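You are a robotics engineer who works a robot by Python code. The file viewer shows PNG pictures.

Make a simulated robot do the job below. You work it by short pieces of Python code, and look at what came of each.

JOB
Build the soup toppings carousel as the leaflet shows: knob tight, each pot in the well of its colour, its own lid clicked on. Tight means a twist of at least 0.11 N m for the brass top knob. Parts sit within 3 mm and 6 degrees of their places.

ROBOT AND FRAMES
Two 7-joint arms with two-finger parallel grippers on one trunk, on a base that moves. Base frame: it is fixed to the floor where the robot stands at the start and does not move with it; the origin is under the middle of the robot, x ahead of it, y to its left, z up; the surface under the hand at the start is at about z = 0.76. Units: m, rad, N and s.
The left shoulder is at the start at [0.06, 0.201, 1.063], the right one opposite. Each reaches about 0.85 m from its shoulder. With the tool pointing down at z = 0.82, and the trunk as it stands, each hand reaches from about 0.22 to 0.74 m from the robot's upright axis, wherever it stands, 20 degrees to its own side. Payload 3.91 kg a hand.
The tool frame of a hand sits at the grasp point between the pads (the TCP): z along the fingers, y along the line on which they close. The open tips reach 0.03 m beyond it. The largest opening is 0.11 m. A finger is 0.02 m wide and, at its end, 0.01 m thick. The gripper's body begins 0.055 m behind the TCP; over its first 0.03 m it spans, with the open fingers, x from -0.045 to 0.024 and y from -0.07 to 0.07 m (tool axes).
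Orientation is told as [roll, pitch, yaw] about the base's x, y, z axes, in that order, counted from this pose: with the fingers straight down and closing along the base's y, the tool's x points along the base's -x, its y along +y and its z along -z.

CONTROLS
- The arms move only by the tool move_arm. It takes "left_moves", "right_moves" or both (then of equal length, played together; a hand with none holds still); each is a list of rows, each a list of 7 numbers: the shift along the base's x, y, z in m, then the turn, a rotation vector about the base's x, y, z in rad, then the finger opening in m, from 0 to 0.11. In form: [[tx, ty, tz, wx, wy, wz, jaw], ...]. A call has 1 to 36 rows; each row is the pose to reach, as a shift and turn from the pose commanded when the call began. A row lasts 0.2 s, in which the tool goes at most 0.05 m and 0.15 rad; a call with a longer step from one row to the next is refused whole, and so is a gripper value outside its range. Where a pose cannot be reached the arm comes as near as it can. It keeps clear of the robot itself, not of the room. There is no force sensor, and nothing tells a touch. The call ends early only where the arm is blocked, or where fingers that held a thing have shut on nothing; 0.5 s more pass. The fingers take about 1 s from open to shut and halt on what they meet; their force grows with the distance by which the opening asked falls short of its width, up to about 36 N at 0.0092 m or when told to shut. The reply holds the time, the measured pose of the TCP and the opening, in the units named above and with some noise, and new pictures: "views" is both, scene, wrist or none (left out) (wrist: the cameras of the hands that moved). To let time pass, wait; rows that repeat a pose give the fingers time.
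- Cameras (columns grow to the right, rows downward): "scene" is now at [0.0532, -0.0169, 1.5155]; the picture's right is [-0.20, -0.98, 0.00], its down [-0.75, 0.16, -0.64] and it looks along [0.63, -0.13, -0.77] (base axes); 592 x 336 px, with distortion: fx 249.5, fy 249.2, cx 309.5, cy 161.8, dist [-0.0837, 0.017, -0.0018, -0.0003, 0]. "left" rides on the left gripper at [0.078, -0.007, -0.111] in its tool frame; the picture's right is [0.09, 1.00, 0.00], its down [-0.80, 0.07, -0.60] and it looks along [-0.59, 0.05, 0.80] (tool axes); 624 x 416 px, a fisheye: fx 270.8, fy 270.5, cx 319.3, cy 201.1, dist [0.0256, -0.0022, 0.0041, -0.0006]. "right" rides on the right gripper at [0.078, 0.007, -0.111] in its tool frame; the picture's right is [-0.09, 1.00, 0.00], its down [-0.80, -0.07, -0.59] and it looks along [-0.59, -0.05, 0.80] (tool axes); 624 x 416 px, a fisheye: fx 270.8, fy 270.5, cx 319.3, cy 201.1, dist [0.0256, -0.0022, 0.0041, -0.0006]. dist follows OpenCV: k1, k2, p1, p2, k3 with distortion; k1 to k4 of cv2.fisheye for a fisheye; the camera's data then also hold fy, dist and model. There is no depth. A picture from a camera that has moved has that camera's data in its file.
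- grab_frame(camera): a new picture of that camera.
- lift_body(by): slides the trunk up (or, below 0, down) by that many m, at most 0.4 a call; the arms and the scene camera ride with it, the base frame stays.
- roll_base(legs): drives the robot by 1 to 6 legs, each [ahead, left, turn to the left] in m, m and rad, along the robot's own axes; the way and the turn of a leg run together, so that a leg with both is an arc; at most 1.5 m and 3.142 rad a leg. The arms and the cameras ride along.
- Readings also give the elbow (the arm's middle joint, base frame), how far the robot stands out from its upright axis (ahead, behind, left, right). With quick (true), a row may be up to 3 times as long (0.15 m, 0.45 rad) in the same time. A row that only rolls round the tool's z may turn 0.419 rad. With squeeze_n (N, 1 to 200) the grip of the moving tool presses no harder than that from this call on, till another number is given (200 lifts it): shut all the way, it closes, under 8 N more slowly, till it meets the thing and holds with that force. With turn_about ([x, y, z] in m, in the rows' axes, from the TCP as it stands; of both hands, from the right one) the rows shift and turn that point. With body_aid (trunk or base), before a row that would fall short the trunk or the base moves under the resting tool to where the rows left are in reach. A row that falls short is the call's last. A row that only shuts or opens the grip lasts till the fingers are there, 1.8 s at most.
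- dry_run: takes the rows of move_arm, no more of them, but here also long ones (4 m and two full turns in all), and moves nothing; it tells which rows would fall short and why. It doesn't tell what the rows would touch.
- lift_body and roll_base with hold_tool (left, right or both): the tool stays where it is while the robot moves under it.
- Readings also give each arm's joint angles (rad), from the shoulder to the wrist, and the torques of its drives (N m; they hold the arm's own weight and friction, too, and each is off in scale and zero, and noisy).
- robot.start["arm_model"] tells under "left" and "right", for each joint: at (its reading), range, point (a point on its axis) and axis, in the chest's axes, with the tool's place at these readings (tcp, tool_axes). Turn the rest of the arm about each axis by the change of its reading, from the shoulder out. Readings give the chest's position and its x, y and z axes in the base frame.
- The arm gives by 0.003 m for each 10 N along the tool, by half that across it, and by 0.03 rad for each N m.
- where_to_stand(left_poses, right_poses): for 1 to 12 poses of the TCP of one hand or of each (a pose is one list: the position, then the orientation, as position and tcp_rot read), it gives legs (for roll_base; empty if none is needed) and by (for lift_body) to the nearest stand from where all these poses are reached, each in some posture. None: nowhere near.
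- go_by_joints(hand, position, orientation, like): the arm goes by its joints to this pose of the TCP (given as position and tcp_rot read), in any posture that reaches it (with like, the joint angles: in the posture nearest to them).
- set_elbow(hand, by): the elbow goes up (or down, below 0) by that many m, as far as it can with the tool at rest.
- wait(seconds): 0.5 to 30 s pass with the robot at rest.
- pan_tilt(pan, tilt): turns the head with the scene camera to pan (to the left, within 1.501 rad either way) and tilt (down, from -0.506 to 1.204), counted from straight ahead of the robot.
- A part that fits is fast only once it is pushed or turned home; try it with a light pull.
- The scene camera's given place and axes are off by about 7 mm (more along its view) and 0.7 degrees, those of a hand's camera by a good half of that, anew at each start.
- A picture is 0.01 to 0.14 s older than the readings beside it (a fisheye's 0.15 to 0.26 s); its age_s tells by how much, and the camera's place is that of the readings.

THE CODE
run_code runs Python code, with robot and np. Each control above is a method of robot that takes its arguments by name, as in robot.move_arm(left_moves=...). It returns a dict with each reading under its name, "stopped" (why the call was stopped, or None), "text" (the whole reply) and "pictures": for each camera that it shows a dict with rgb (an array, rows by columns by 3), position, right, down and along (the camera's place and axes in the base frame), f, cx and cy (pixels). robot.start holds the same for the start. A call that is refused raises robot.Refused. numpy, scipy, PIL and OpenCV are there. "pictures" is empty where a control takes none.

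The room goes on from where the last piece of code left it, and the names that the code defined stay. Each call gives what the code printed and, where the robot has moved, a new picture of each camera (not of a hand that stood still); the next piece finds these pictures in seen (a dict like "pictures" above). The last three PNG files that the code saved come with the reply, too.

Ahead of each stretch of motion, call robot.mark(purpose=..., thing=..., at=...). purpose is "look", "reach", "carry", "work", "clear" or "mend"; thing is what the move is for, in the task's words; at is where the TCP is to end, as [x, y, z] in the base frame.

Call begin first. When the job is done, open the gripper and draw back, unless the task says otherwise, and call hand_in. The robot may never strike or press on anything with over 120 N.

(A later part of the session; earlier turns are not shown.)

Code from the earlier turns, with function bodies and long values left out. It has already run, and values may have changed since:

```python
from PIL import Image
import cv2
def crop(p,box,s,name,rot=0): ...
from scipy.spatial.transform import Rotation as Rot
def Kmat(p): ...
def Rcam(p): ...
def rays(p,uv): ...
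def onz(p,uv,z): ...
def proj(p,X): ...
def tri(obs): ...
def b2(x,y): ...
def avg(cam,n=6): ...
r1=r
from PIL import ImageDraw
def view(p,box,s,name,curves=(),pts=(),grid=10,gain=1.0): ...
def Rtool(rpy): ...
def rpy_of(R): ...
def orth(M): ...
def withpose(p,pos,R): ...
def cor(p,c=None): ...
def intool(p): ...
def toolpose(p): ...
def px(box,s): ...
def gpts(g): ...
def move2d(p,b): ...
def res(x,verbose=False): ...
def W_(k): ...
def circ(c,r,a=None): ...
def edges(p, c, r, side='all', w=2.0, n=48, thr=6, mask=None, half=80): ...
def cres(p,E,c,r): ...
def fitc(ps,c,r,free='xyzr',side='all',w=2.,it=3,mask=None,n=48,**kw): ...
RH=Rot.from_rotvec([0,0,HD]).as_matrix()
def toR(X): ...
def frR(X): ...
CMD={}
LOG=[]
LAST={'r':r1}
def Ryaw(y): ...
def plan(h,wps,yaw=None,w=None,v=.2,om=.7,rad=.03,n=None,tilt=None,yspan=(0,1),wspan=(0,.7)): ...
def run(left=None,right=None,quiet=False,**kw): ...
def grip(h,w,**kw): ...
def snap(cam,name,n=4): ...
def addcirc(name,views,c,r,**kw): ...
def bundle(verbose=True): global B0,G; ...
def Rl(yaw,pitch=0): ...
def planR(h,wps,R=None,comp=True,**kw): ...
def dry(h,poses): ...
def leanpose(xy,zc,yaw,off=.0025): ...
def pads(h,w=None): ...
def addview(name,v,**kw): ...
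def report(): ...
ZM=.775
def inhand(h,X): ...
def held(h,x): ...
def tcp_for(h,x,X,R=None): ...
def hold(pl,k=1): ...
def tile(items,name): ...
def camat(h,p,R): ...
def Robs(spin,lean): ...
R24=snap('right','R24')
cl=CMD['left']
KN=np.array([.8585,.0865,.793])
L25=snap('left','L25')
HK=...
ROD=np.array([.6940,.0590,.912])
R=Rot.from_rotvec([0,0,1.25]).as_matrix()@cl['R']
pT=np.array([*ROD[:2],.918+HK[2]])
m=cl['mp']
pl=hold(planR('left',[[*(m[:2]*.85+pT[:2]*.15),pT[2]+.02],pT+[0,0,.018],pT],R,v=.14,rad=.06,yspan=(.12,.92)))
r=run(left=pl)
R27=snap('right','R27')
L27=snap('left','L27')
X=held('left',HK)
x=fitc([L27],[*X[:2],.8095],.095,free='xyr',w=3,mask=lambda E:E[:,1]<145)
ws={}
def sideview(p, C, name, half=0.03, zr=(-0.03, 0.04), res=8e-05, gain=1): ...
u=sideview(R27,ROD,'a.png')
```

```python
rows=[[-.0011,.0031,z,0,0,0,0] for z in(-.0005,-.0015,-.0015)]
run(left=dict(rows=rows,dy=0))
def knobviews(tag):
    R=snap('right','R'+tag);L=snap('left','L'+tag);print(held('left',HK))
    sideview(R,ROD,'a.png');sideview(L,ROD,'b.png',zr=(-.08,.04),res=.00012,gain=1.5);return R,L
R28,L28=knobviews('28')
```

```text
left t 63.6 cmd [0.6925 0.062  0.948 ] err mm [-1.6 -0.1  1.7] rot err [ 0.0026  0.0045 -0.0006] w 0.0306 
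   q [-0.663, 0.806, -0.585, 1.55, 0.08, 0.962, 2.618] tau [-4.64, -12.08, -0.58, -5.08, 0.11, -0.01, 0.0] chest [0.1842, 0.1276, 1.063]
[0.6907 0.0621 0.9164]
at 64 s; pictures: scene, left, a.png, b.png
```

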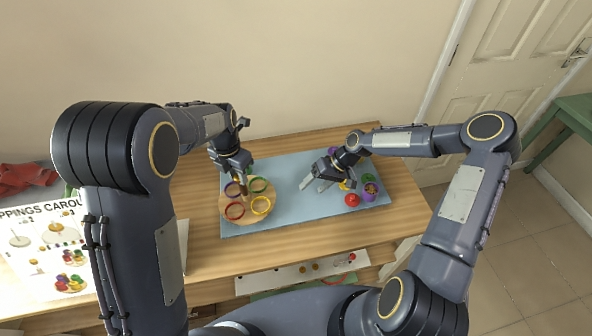

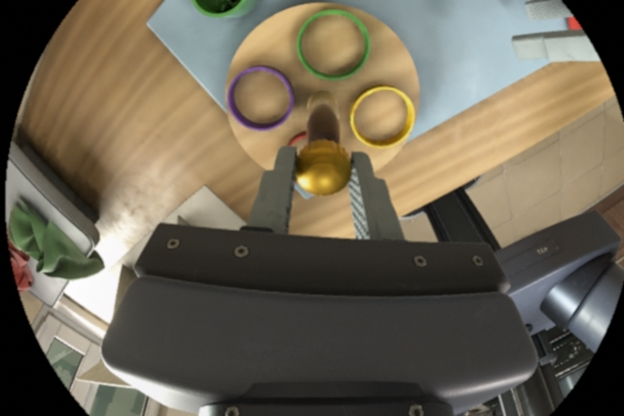

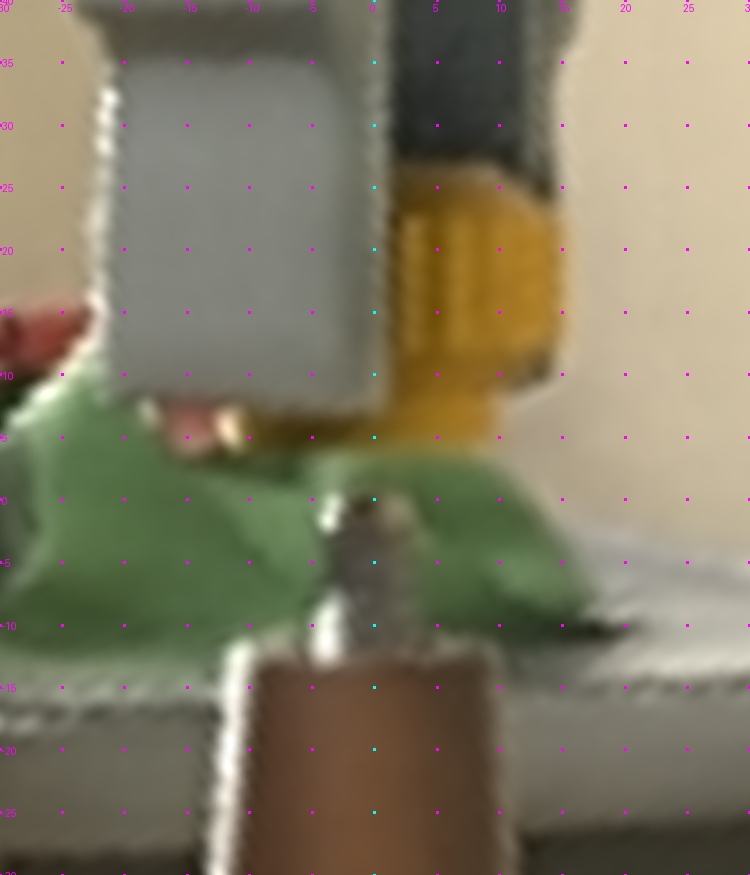

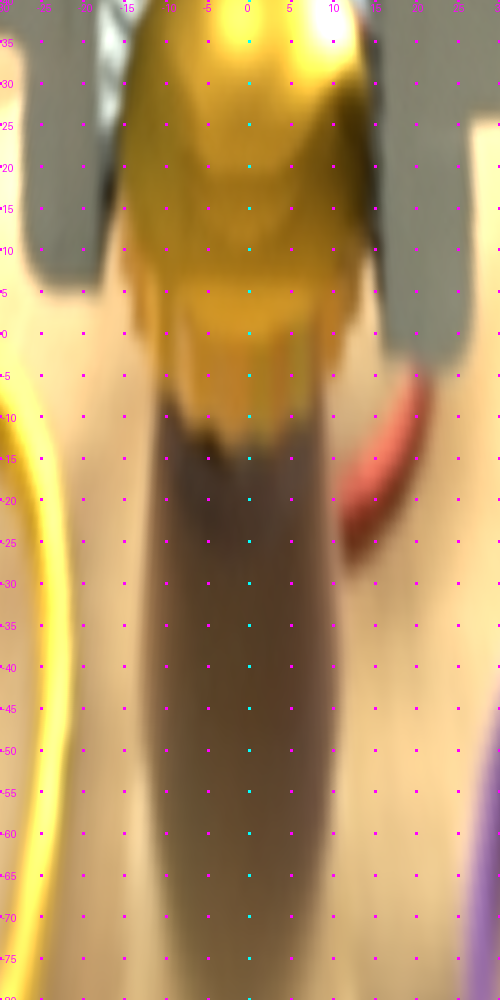

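```python
rows=[[.0005,-.0008,z,0,0,0,0] for z in(-.002,-.005,-.008,-.0095,-.0095)]
run(left=dict(rows=rows,dy=0))
R29,L29=knobviews('29')
```

```text
left t 64.8 cmd [0.693  0.0612 0.9385] err mm [-1.  -0.5  2.8] rot err [-0.0029 -0.002  -0.001 ] w 0.0307 
   q [-0.658, 0.82, -0.581, 1.559, 0.086, 0.932, 2.616] tau [-5.83, -13.46, -0.27, -4.62, 0.15, 0.21, 0.1] chest [0.1845, 0.1276, 1.063]
[0.6919 0.0607 0.908 ]
at 65 s; pictures: scene, left, a.png, b.png
```

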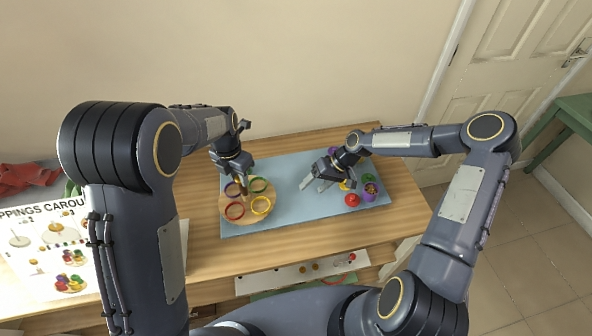

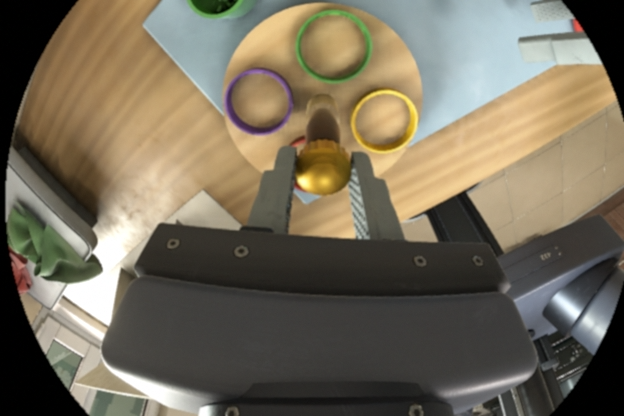

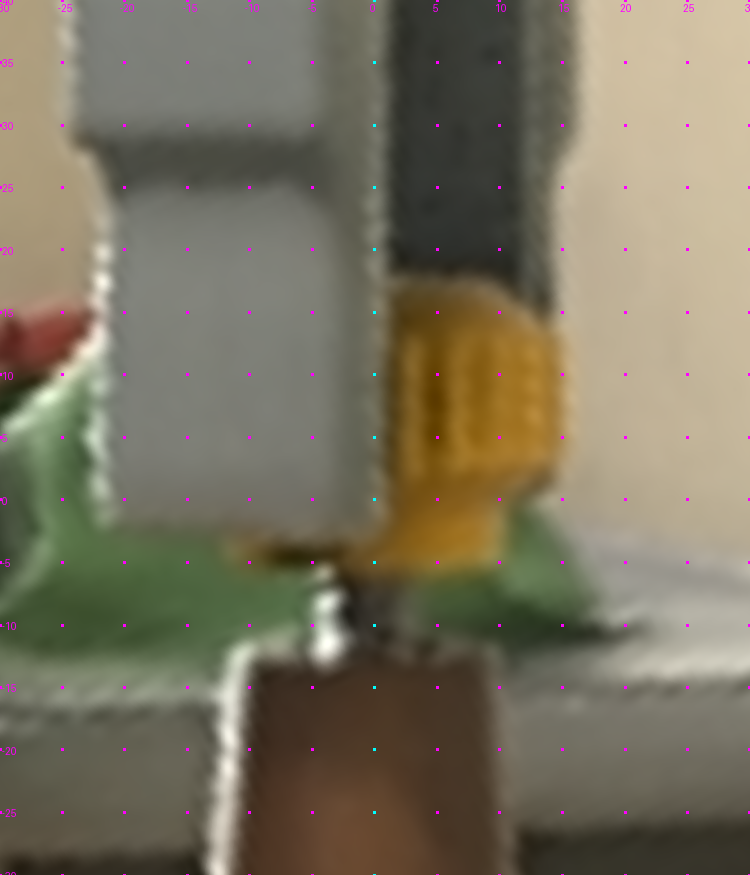

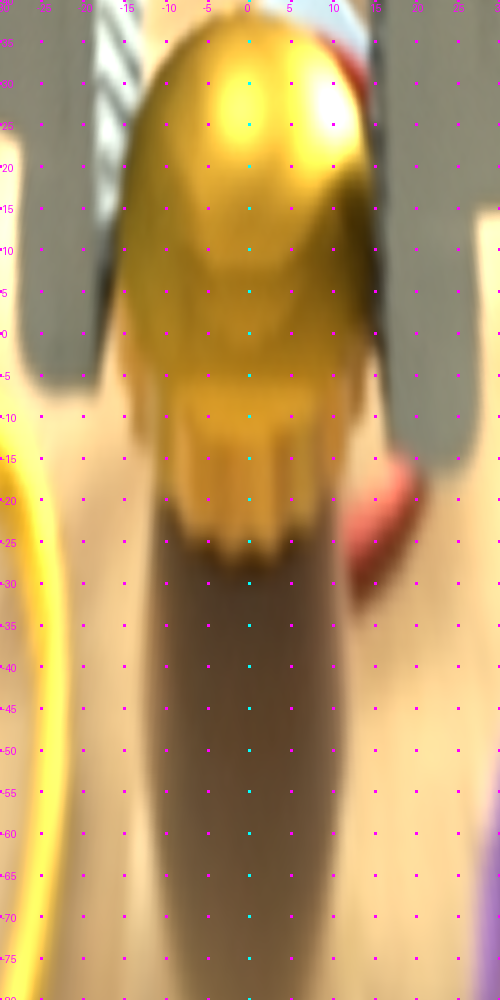

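```python
rows=[[.0003,-.0002,z,0,0,0,0] for z in(-.002,-.005,-.005)]
run(left=dict(rows=rows,dy=0))
R30,L30=knobviews('30')
```

```text
left t 65.7 cmd [0.6933 0.061  0.9335] err mm [-1.6 -0.1  5.1] rot err [-0.0036 -0.0064 -0.0008] w 0.0308 
   q [-0.656, 0.824, -0.579, 1.56, 0.087, 0.925, 2.615] tau [-4.45, -7.79, 0.41, -2.04, 0.34, 0.02, 0.11] chest [0.1838, 0.1279, 1.0632]
[0.6918 0.0609 0.9054]
at 66 s; pictures: scene, a.png, b.png
```

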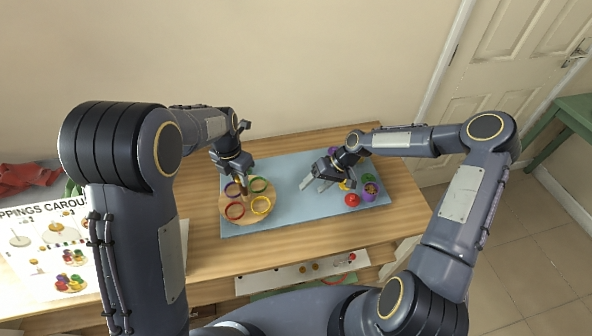

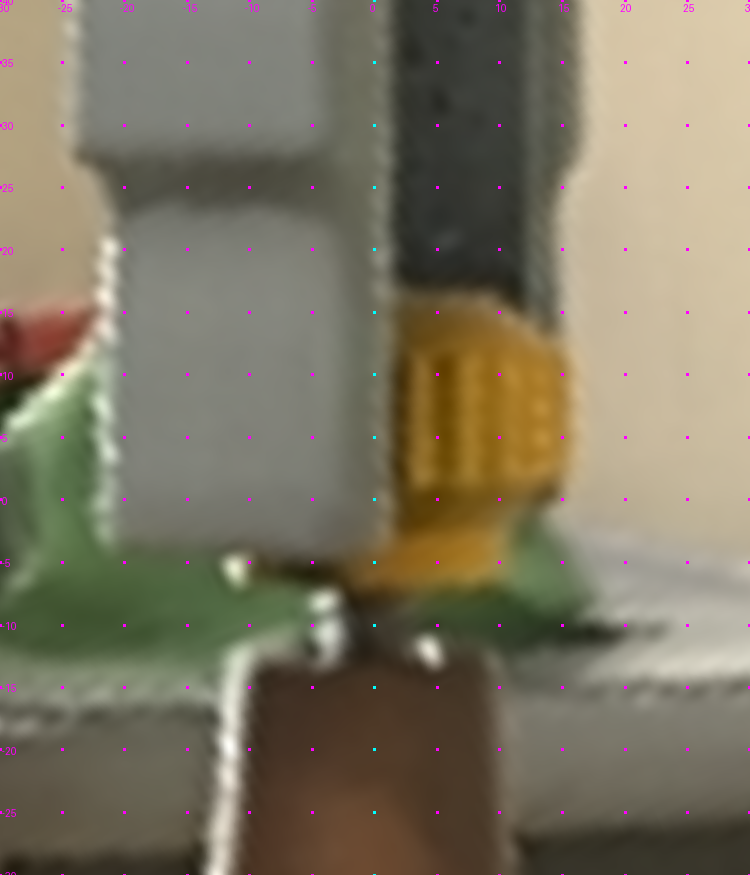

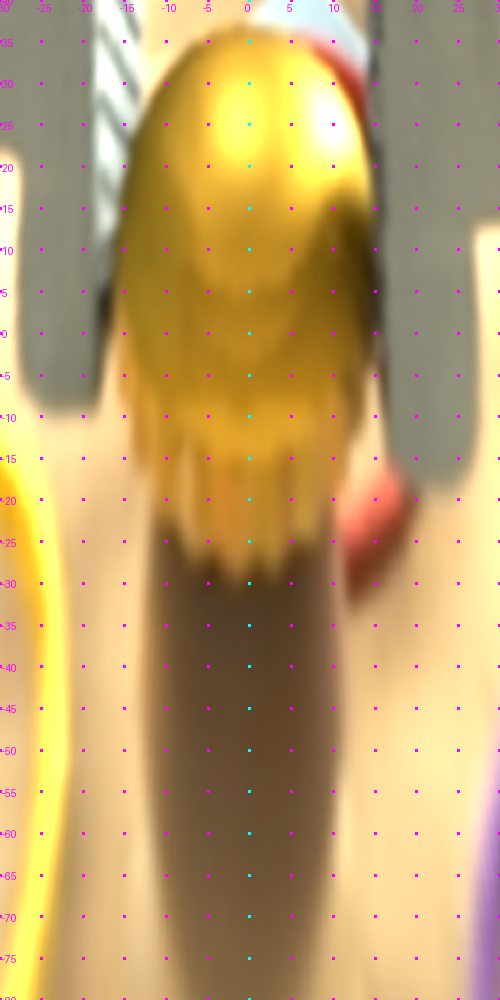

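```python
def spin(h,ang,step=.3,dz=0,**kw):
    c=CMD[h]; n=int(np.ceil(abs(ang)/step))+1
    sp=np.minimum(1,np.minimum(np.arange(1,n+1),np.arange(n,0,-1))/2.); u=np.cumsum(sp)/sp.sum()
    ax=-c['R'][:,2]
    return run(**{h:dict(rows=[[0,0,dz*t,*(ax*ang*t),c['w']] for t in u],dy=0)},**kw)
def strip(ps,name):
    ims=[]
    for p in ps:
        sideview(p,ROD,None,half=.03,zr=(-.02,.025),res=.00014);a=sideview.im
        b=Image.fromarray(np.clip(p['rgb'][70:150,390:430]*4,0,255).astype(np.uint8)).resize((200,400),Image.BICUBIC).rotate(90,expand=True)
        im=Image.new('RGB',(a.width,a.height+b.height));im.paste(a,(0,0));im.paste(b,(0,a.height));ims.append(im)
    im=Image.new('RGB',(sum(i.width for i in ims),ims[0].height))
    for k,i in enumerate(ims): im.paste(i,(k*i.width,0))
    im.save(name)
robot.mark(purpose="work",thing="brass top knob",at=(cl['mp']-[0,0,.004]).tolist())
spin('left',-2.2)
R31=snap('right','R31',8);L31=snap('left','L31')
strip([R30,R31],'a.png')
```

```text
left t 67.9 cmd [0.6933 0.061  0.9335] err mm [ 1.8 -1.6  3.2] rot err [-0.0025 -0.009   0.0008] w 0.0305 
   q [-0.319, 0.749, -0.065, 1.555, -0.367, 0.962, 0.749] tau [-4.23, -9.51, 2.06, -0.89, 0.69, 1.34, -0.03] chest [0.1846, 0.1277, 1.0631]
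at 68 s; pictures: scene, left, a.png
```

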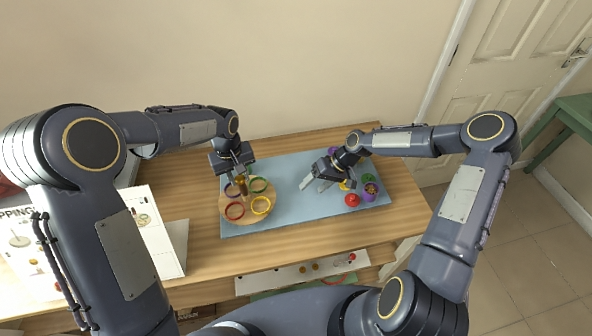

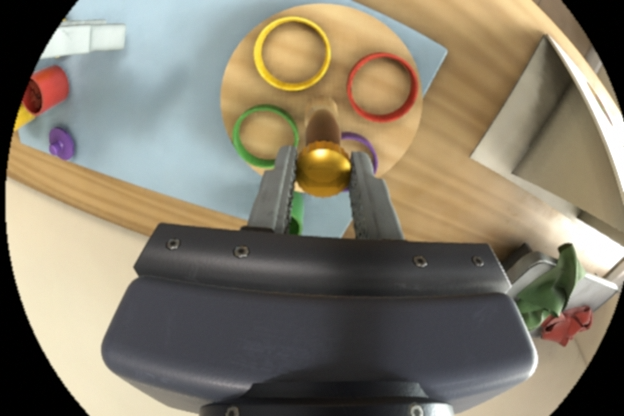

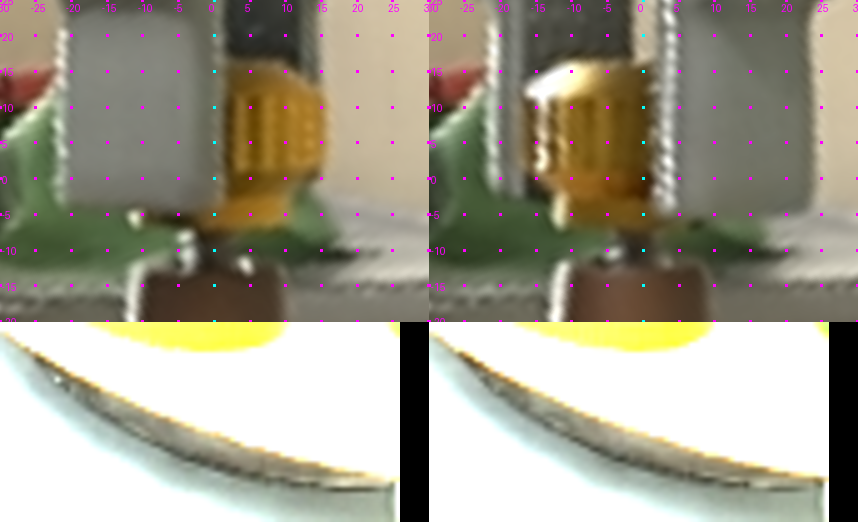

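```python
AM=robot.start['arm_model']
def fk(h,q):
    m=AM[h];R=np.eye(3);t=np.zeros(3);P_=[];A=[]
    for a,p,q0,qi in zip(m['axis'],m['point'],m['at'],q):
        a=np.array(a)/np.linalg.norm(a);p=np.array(p);P_.append(R@p+t);A.append(R@a)
        Ri=Rot.from_rotvec(a*(qi-q0)).as_matrix();t=R@(p-Ri@p)+t;R=R@Ri
    return np.array(P_),np.array(A),R@np.array(m['tcp'])+t,R@np.array(m['tool_axes']).T
def gfeat(h,q):
    P_,A,T,R=fk(h,q);cols=[]
    for X,n in(((P_[1]+P_[3])/2,3),(P_[3],3),(P_[5],5),(T-.1*R[:,2],7)):
        cols.append([A[i]@np.cross(X-P_[i],[0,0,9.81]) if i<n else 0 for i in range(7)])
    cols.append([A[i]@np.cross(R[:,0]*.1,[0,0,9.81]) for i in range(7)])
    return np.c_[np.array(cols).T,np.eye(7)]
SIG=np.array([.4,.5,.3,.3,.05,.07,.04]);GM={}
FREE={h:[(rr[h+'_joint angles'],rr[h+'_joint torques']) for rr in(robot.start,r1)] for h in('left','right')}
FREE['left']+=[(e['q'],e['tau']) for e in LOG if e['h']=='left' and e['t']<64]
FREE['right']+=[(e['q'],e['tau']) for e in LOG if e['h']=='right' and round(e['t'],1) in(5.1,7.3,18.6,21.6,22.8,34.6,39.1,40.5,46.3,47.0,51.0,56.3)]
def fitg(h):
    A=np.vstack([gfeat(h,q)/SIG[:,None] for q,t in FREE[h]]+[np.diag([.5]*5+[3]*4+[10]*3)]);b=np.r_[np.concatenate([np.array(t)/SIG for q,t in FREE[h]]),np.zeros(12)]
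    GM[h]=np.linalg.lstsq(A,b,rcond=None)[0];print(h,GM[h],np.std([np.array(t)-gfeat(h,q)@GM[h] for q,t in FREE[h]],0))
for h in FREE: fitg(h)
def wrench(e,off=.025,msig=(.15,.15,1)):
    # force and moment that the hand puts on the thing, base axes
    h=e['h'];P_,A,T,R=fk(h,e['q']);X=T+off*R[:,2];J=np.c_[np.cross(A,X-P_),A]
    d=e['tau']-gfeat(h,e['q'])@GM[h]
    w=np.linalg.lstsq(np.vstack([J/SIG[:,None],np.diag(1/np.r_[30,30,30,msig])]),np.r_[d/SIG,np.zeros(6)],rcond=None)[0]
    return np.round(RH@w[:3],1),np.round(RH@w[3:],2)
for e in LOG[-9:]: print(e['h'],e['t'],wrench(e))
print([ (e['t'],wrench(e)[0]) for e in LOG if e['h']=='right'])
```

```text
left [ 1.027   2.0516  0.8415  1.2102  0.0228  0.0073 -0.0348 -0.048   0.1115  0.0849  0.0484  0.0245] [0.1225 0.314  0.0807 0.2039 0.0311 0.0525 0.025 ]
right [ 1.1464  2.2999  0.9665  1.0924  0.0322 -0.0035 -0.4479 -0.6079  0.3467  0.0227 -0.0775 -0.0106] [0.208  0.3596 0.1284 0.2134 0.0345 0.0632 0.026 ]
left 56.3 (array([-0.1, -0. , -0. ]), array([-0.  , -0.04,  0.  ]))
right 56.3 (array([ 0.4,  0.2, -0.6]), array([0.03, 0.02, 0.03]))
left 57.5 (array([ 0.2, -0.1, -0.3]), array([-0.01, -0.02,  0.04]))
left 59.7 (array([ 0.2,  0.1, -0.1]), array([-0.02,  0.05, -0.02]))
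left 62.9 (array([-0.2,  0.4,  1.4]), array([-0.  ,  0.02, -0.03]))
left 63.6 (array([ 0.3, -0.1, -0.6]), array([-0.02,  0.04, -0.02]))
left 64.8 (array([-1.6, -0. ,  1.9]), array([ 0.06, -0.14,  0.06]))
left 65.7 (array([ -1. ,  -1.6, -11.3]), array([ 0.13, -0.11,  0.07]))
left 67.9 (array([-6. ,  1.6, -5.9]), array([ 0.02,  0.04, -0.05]))
[(5.1, array([-0.5, -0.1,  0.5])), (7.3, array([-0.1,  0.1, -0.2])), (8.0, array([ 1.7, -1.1, -6.4])), (9.3, array([0.1, 0.6, 0. ])), (10.4, array([-0. ,  0.4,  1.3])), (13.0, array([ 0.3, -0.4,  0.9])), (13.9, array([-0.2,  0. ,  0.1])), (15.7, array([-0.1,  0.3,  0.7])), (17.8, array([-1.2, -0.1,  0.5])), (18.6, array([-0.1, -0.2,  0.1])), (21.6, array([-0.1, -0.2, -0.5])), (22.8, array([ 0.1,  0. , -0. ])), (24.2, array([-1.2,  0.1, -2.2])), (25.2, array([-0.4,  0.2,  2.2])), (28.4, array([ 0.5, -0. ,  1.3])), (30.4, array([-1. ,  2.9,  0.6])), (32.2, array([1.4, 1.8, 0.3])), (33.8, array([-0.3,  3.3, -0.6])), (34.6, array([-0.1, -0.2,  0. ])), (39.1, array([ 0.1,  0.3, -0.1])), (40.5, array([-0.1, -0.4,  0. ])), (42.0, array([ 0.1, -0.8, -2.6])), (46.3, array([-0. ,  0.1,  0.2])), (47.0, array([ 0.2,  0.5, -0.6])), (48.8, array([-2.3,  0.9, -2. ])), (50.3, array([-1. ,  0.7, -3.7])), (51.0, array([-0.1, -0.5,  0.9])), (56.3, array([ 0.4,  0.2, -0.6]))]
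at 68 s; pictures: none, as the robot has not moved
```

```python
def spin(h,ang,step=.3,d=(0,0,0),**kw):
    c=CMD[h]; n=int(np.ceil(abs(ang)/step))+1
    sp=np.minimum(1,np.minimum(np.arange(1,n+1),np.arange(n,0,-1))/2.); u=np.cumsum(sp)/sp.sum()
    ax=-c['R'][:,2]
    rows=[[*d,*(ax*ang*t),c['w']] for t in u]
    r=run(**{h:dict(rows=rows,dy=0)},**kw); print('wrench',wrench(LOG[-1]),[l for l in r['text'].split('\n') if 'allow' in l]); return r
spin('left',-1.8,step=.28,d=(.0007,-.0005,-.0002))
R32=snap('right','R32',8);L32=snap('left','L32')
strip([R30,R31,R32],'a.png')
```

```text
left t 70.0 cmd [0.694  0.0605 0.9333] err mm [-2.7 -2.   3.6] rot err [-0.0061 -0.0071 -0.0023] w 0.0305 
   q [-0.045, 0.775, 0.347, 1.56, -0.674, 1.059, -0.838] tau [-3.25, -12.33, 1.98, -1.69, -0.02, 1.03, -0.01] chest [0.1843, 0.1276, 1.0632]
wrench (array([-2.4,  3.8, -4.1]), array([ 0.  , -0.09, -0.04])) ["left joints allow a turn about the tool's z of: [2.443, -5.061]"]
at 70 s; pictures: scene, left, a.png
```

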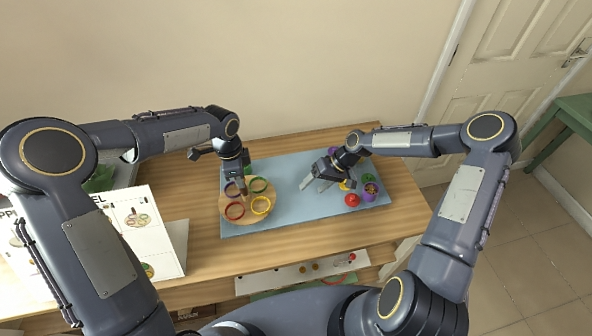

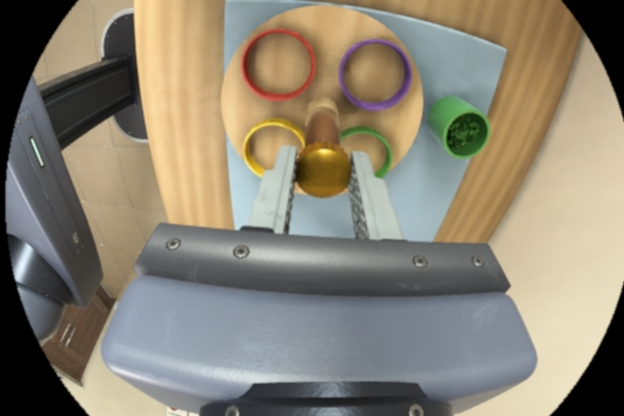

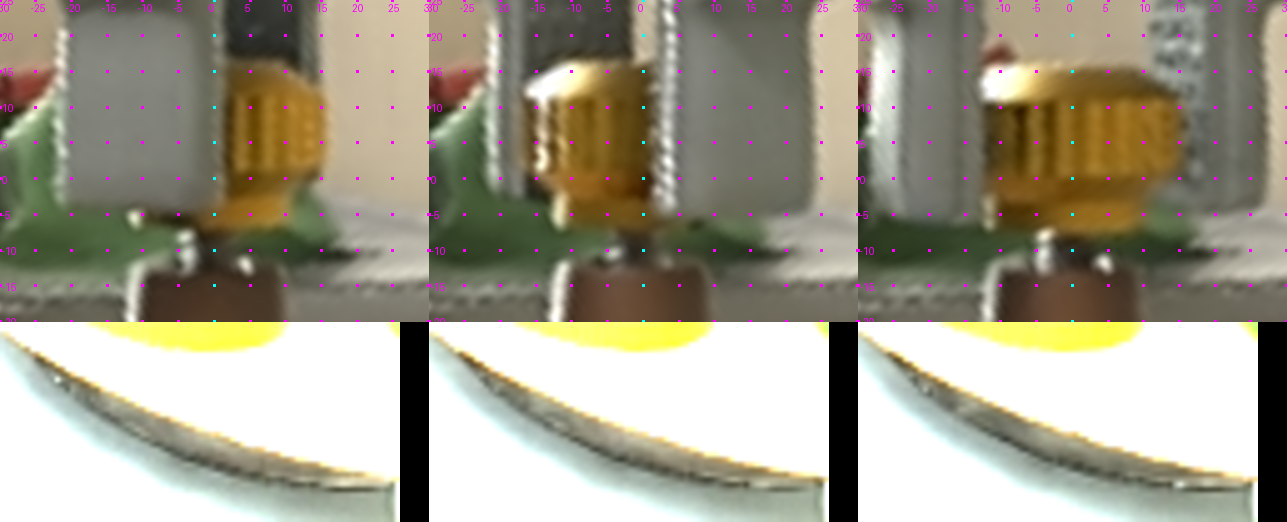

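```python
spin('left',-2.1,step=.28,d=(.0004,-.0006,-.0002))
R33=snap('right','R33',8);L33=snap('left','L33')
strip([R30,R32,R33],'a.png')
```

```text
left t 72.1 cmd [0.6944 0.0599 0.9331] err mm [-3.4  2.2  4.3] rot err [ 0.0001 -0.0028  0.0018] w 0.0305 
   q [0.192, 0.881, 0.73, 1.559, -0.948, 1.225, -2.77] tau [-3.97, -11.92, 3.8, -2.49, -0.22, -0.12, -0.01] chest [0.184, 0.1281, 1.063]
wrench (array([ 1. , -0.3, -6.1]), array([ 0.03, -0.08, -0.04])) ["left joints allow a turn about the tool's z of: [0.349, -6.283]"]
at 72 s; pictures: scene, left, a.png
```

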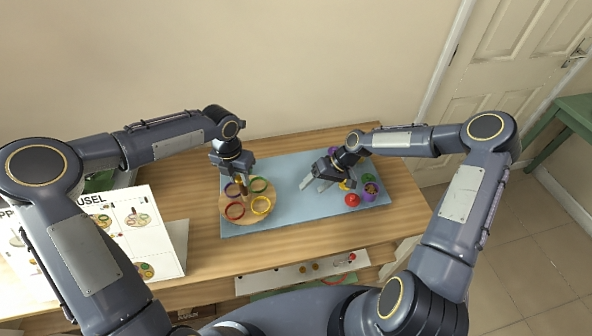

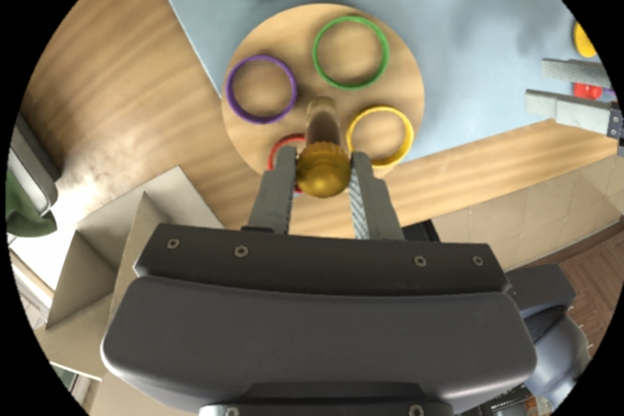

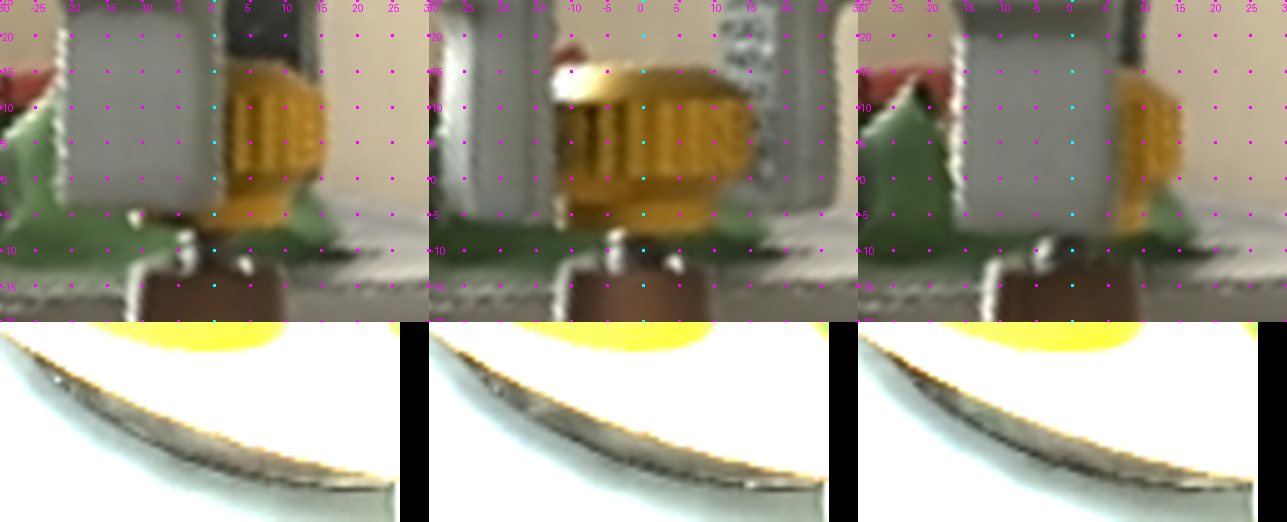

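```python
def rewind(ang,d):
    c=cl; ax=-c['R'][:,2]; n=int(np.ceil(ang/.4))+1
    sp=np.minimum(1,np.minimum(np.arange(1,n+1),np.arange(n,0,-1))/2.); u=np.cumsum(sp)/sp.sum()
    grip('left',.044,quiet=True)
    rows=[[*d,0,0,0,.044]]+[[*d,*(ax*ang*t),.044] for t in u]
    run(left=dict(rows=rows,dy=0))
print(LAST['r']['left_elbow'])
rewind(6.0,(-.0008,.0011,.0025))
R34=snap('right','R34',8);L34=snap('left','L34')
x=fitc([L34],[*ROD[:2],.912+.0105],.0155,free='xy',side='far',half=110,w=3);print(x,fitc.q,inhand('left',x[:3]))
strip([R30,R33,R34],'a.png')
view(L34,(250,110,390,220),6,'b.png',curves=[circ(x[:3],.0155)]+pads('left'))
```

```text
[0.5829, 0.336, 1.2495]
left t 76.6 cmd [0.6936 0.061  0.9356] err mm [-2.1  0.8  1.2] rot err [ 0.0013  0.0025 -0.0008] w 0.0443 
   q [-0.635, 0.822, -0.552, 1.555, 0.063, 0.93, 2.532] tau [-4.45, -12.87, -0.05, -5.01, 0.1, 0.1, -0.01] chest [0.1842, 0.1277, 1.0633]
[0.6932 0.0597 0.9225 0.0155] (11, 0.16) [ 0.0028 -0.0006  0.0142]
at 77 s; pictures: scene, left, a.png, b.png
```

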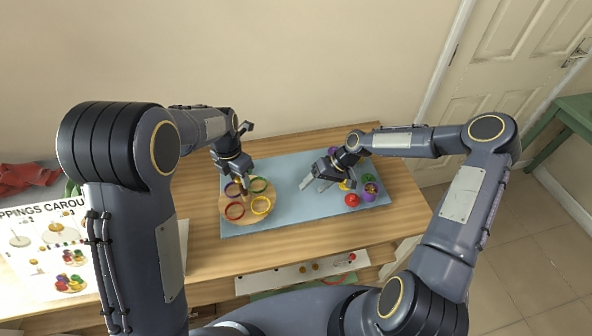

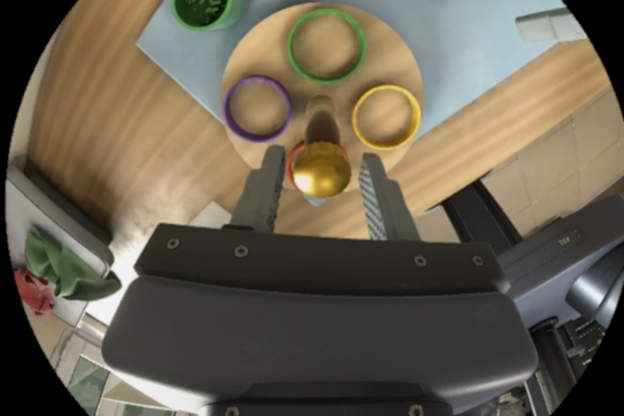

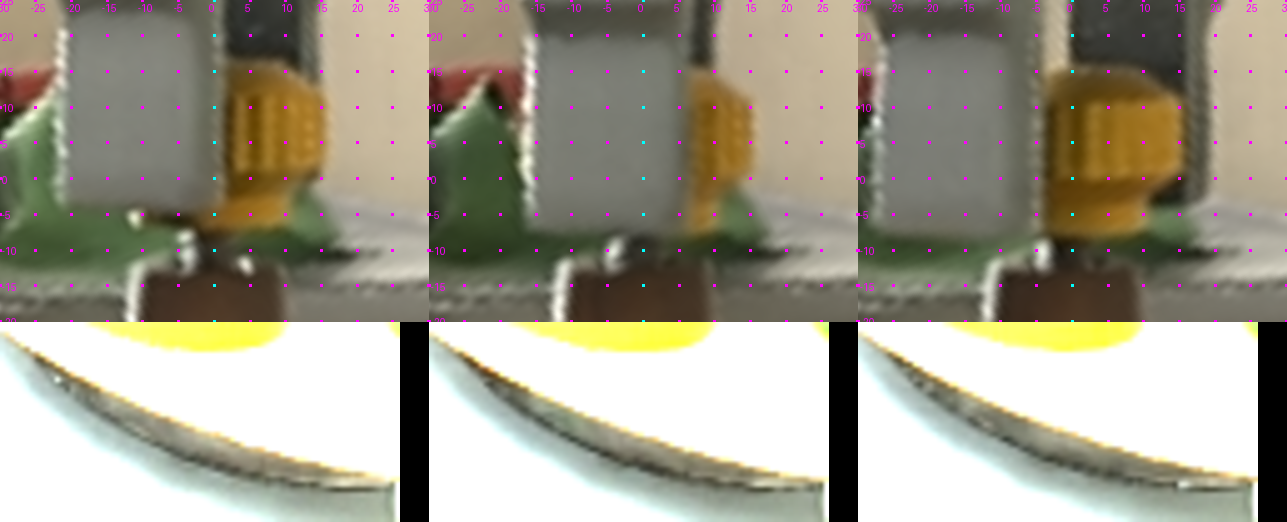

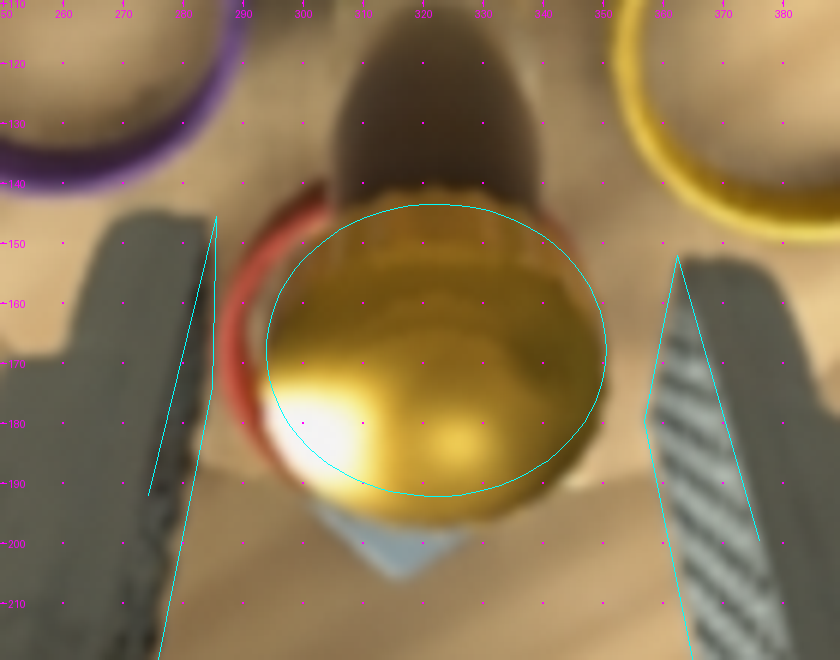

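```python
run(left=dict(rows=[[.0003,.0002,.001,0,0,0,.038],[.0003,.0002,.001,0,0,0,0]],dy=0),squeeze_n=12);print(wrench(LOG[-1]))
spin('left',-2.0,step=.33,d=(.0004,-.0004,-.0004))
R35=snap('right','R35',8)
if abs(wrench(LOG[-1])[1][2])<.12:
    f=wrench(LOG[-1])[0]
    spin('left',-2.0,step=.33,d=(.0002-f[0]*.00012,-.0006-f[1]*.00012,-.0004))
R36=snap('right','R36',8)
strip([R34,R35,R36],'a.png')
```

```text
left t 78.1 cmd [0.6939 0.0612 0.9366] err mm [-2.6  0.4  2.4] rot err [ 0.0031  0.     -0.0015] w 0.0317 
   q [-0.639, 0.819, -0.555, 1.559, 0.059, 0.93, 2.534] tau [-4.75, -11.53, -0.06, -5.9, 0.25, -0.54, 0.05] chest [0.1838, 0.1279, 1.0633]
(array([ 2.2, -2.2, -2.2]), array([0.06, 0.07, 0.03]))
left t 80.1 cmd [0.6943 0.0608 0.9362] err mm [ 0.7 -2.2  2.1] rot err [ 0.0007  0.0002 -0.0034] w 0.0317 
   q [-0.314, 0.752, -0.054, 1.546, -0.368, 0.976, 0.85] tau [-4.47, -13.92, 1.79, -3.7, 0.01, 0.92, 0.04] chest [0.1839, 0.1265, 1.0622]
wrench (array([-2.5,  2.7,  1.8]), array([ 0.06, -0.06,  0.  ])) ["left joints allow a turn about the tool's z of: [4.363, -3.142]"]
left t 82.0 cmd [0.6948 0.0599 0.9358] err mm [-4.5 -2.8  1.9] rot err [ 0.0007  0.0028 -0.0068] w 0.0317 
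   q [-0.038, 0.782, 0.365, 1.55, -0.679, 1.082, -0.937] tau [-2.99, -13.8, 1.32, -4.83, -1.14, 0.36, -0.01] chest [0.1838, 0.1267, 1.0624]
wrench (array([ 4. ,  3.4, -2.2]), array([ 0.13, -0.07, -0.05])) ["left joints allow a turn about the tool's z of: [2.269, -5.061]"]
at 82 s; pictures: scene, left, a.png
```

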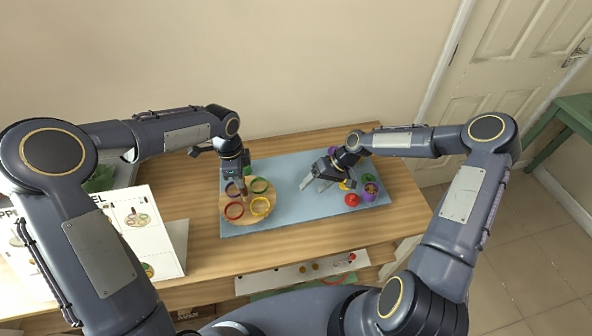

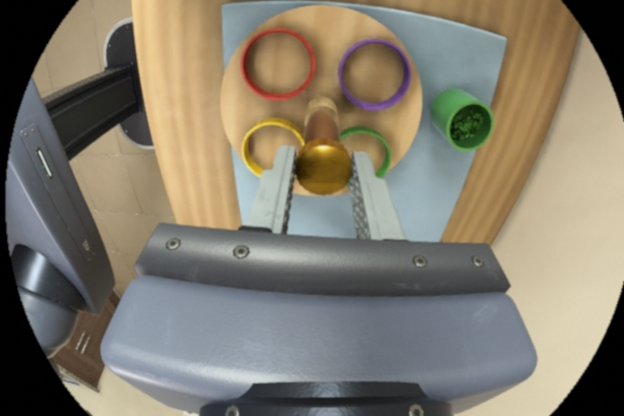

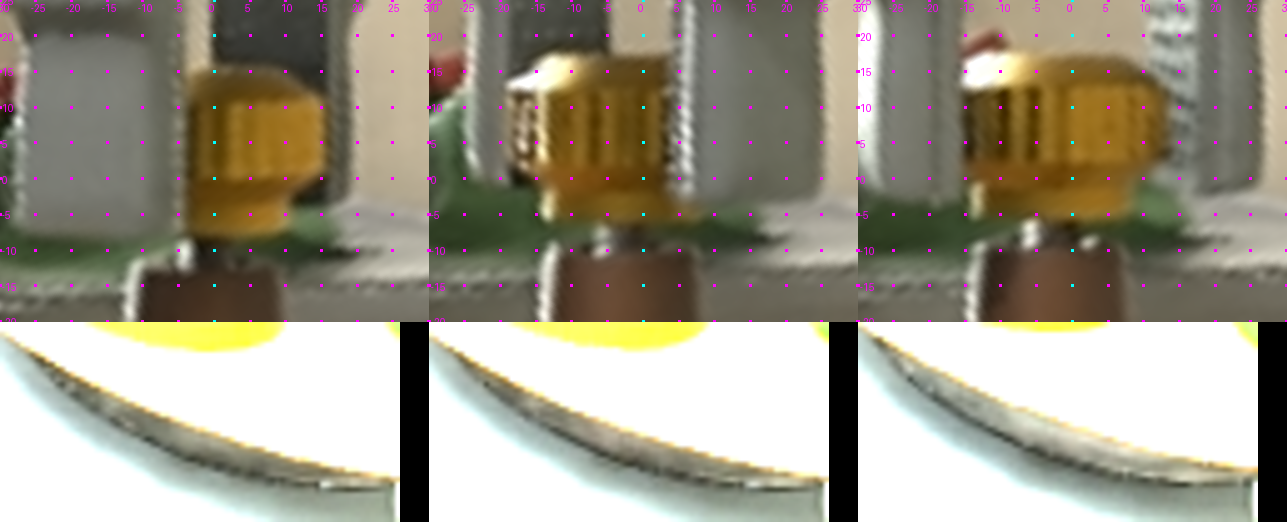

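```python
def unwrap(p,C,r=.062,z=(.772,.80),half=60,gain=4):
    a0=np.arctan2(*(p['position']-C)[[1,0]]);a=a0+np.radians(np.arange(-half,half,.1));zz=np.arange(z[1],z[0],-.0002)
    A,Z=np.meshgrid(a,zz);X=np.stack([C[0]+r*np.cos(A),C[1]+r*np.sin(A),Z],-1)
    uv=proj(p,X.reshape(-1,3)).reshape(*A.shape,2).astype(np.float32)
    return np.clip(cv2.remap(np.asarray(p['rgb'],np.float32),uv[...,0],uv[...,1],cv2.INTER_CUBIC)*gain,0,255).astype(np.uint8)
fix=lambda p:dict(R27,rgb=p['rgb'])
Image.fromarray(np.vstack([unwrap(fix(p),ROD,z=(.772,.792),gain=3) for p in(R24,R30,R31,R32,R33,R34,R35,R36)])).save('a.png')
strip([fix(p) for p in(R34,R35,R36)],'b.png')
im=np.hstack([np.clip(p['rgb'][40:200,385:560],0,255).astype(np.uint8) for p in(R32,R36)])
Image.fromarray(im).resize((im.shape[1]*4,im.shape[0]*4),Image.BICUBIC).save('c.png')
for p in(R27,R34,R35,R36): print(p['position'],p['along'])
```

```text
[ 0.5067 -0.1896  0.937 ] [ 0.7189  0.2904 -0.6316]
[ 0.5067 -0.1896  0.9371] [ 0.7189  0.2904 -0.6316]
[ 0.506  -0.1896  0.9383] [ 0.7194  0.2922 -0.6302]
[ 0.5059 -0.1895  0.9382] [ 0.7194  0.2925 -0.63  ]
at 82 s; pictures: a.png, b.png, c.png
```

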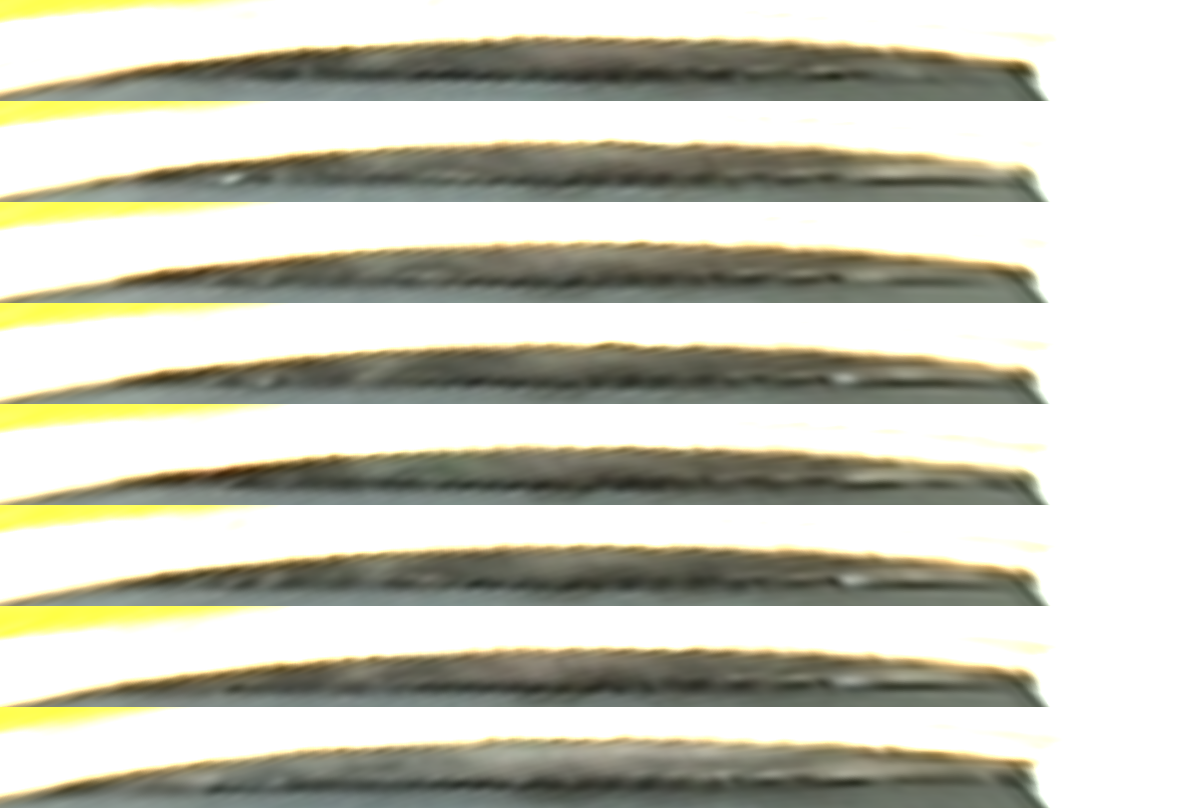

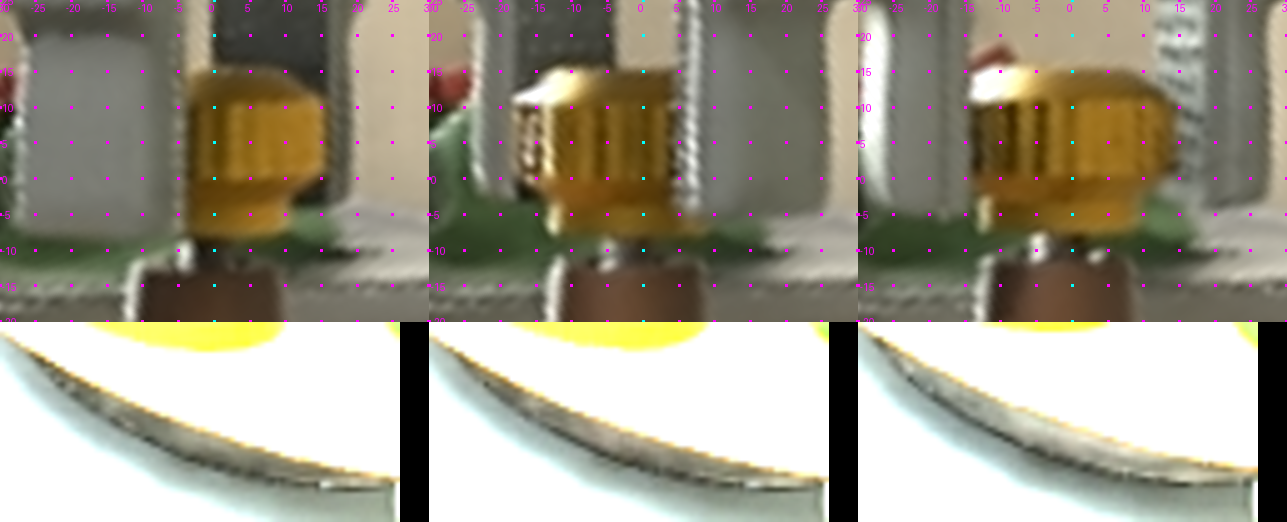

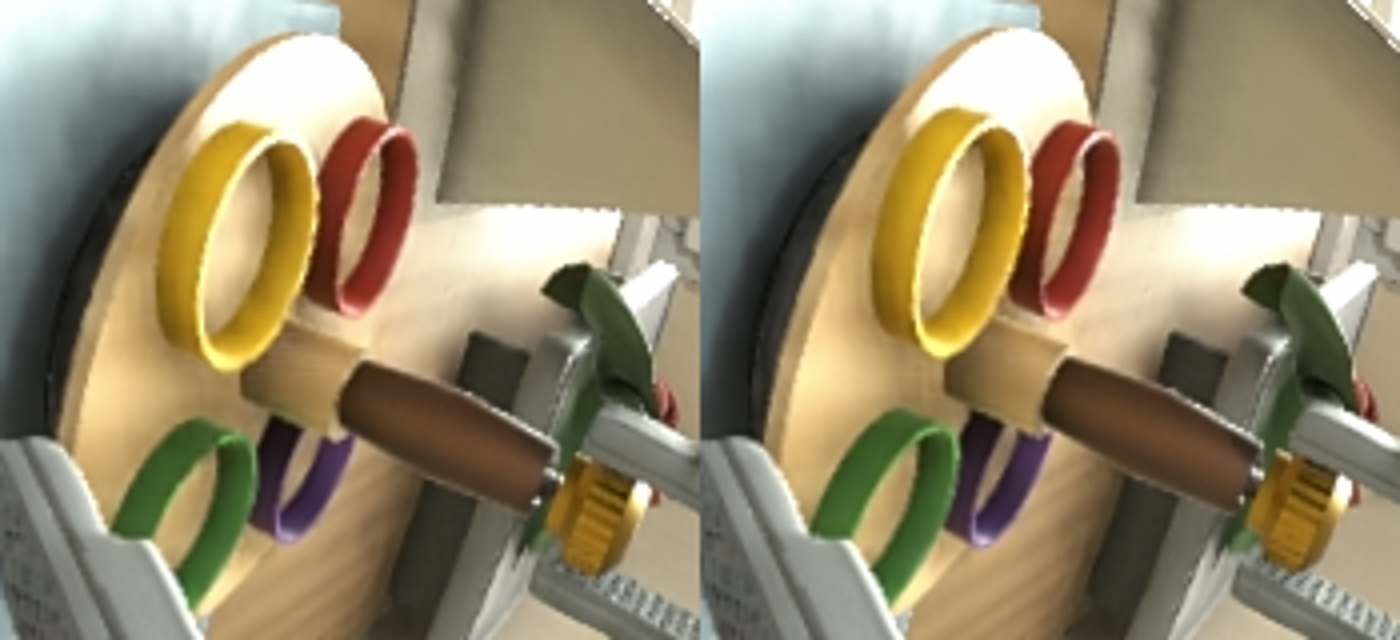

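```python
def spin(h,ang,step=.3,d=(0,0,0),e=(0,0,0),pitch=.00125,**kw):
    c=CMD[h]; n=int(np.ceil(abs(ang)/step))+1
    sp=np.minimum(1,np.minimum(np.arange(1,n+1),np.arange(n,0,-1))/2.); u=np.cumsum(sp)/sp.sum()
    ax=-c['R'][:,2];E=c['R']@np.array(e)
    rows=[[*(np.array(d)+E-Rot.from_rotvec(ax*ang*t).apply(E)+[0,0,pitch*ang*t/2/np.pi]),*(ax*ang*t),c['w']] for t in u]
    r=run(**{h:dict(rows=rows,dy=0)},**kw); print('wrench',wrench(LOG[-1]),[l for l in r['text'].split('\n') if 'allow' in l]); return r
spin('left',-2.0,step=.3,d=(-.0007,-.0022,-.0012),e=(.0016,0,0))
R37=snap('right','R37',8);L37=snap('left','L37')
strip([fix(p) for p in(R34,R36,R37)],'a.png')
```

```text
left t 83.9 cmd [0.6936 0.0604 0.9342] err mm [-4.5  0.3  2.9] rot err [-0.0026  0.0013 -0.0069] w 0.0317 
   q [0.199, 0.883, 0.74, 1.566, -0.951, 1.227, -2.772] tau [-4.02, -15.07, 3.7, -4.33, -0.97, -0.26, 0.0] chest [0.184, 0.127, 1.0627]
wrench (array([ 4.5,  0.6, -1.9]), array([-0.  , -0.09, -0.03])) ["left joints allow a turn about the tool's z of: [0.349, -6.283]"]
at 84 s; pictures: scene, left, a.png
```

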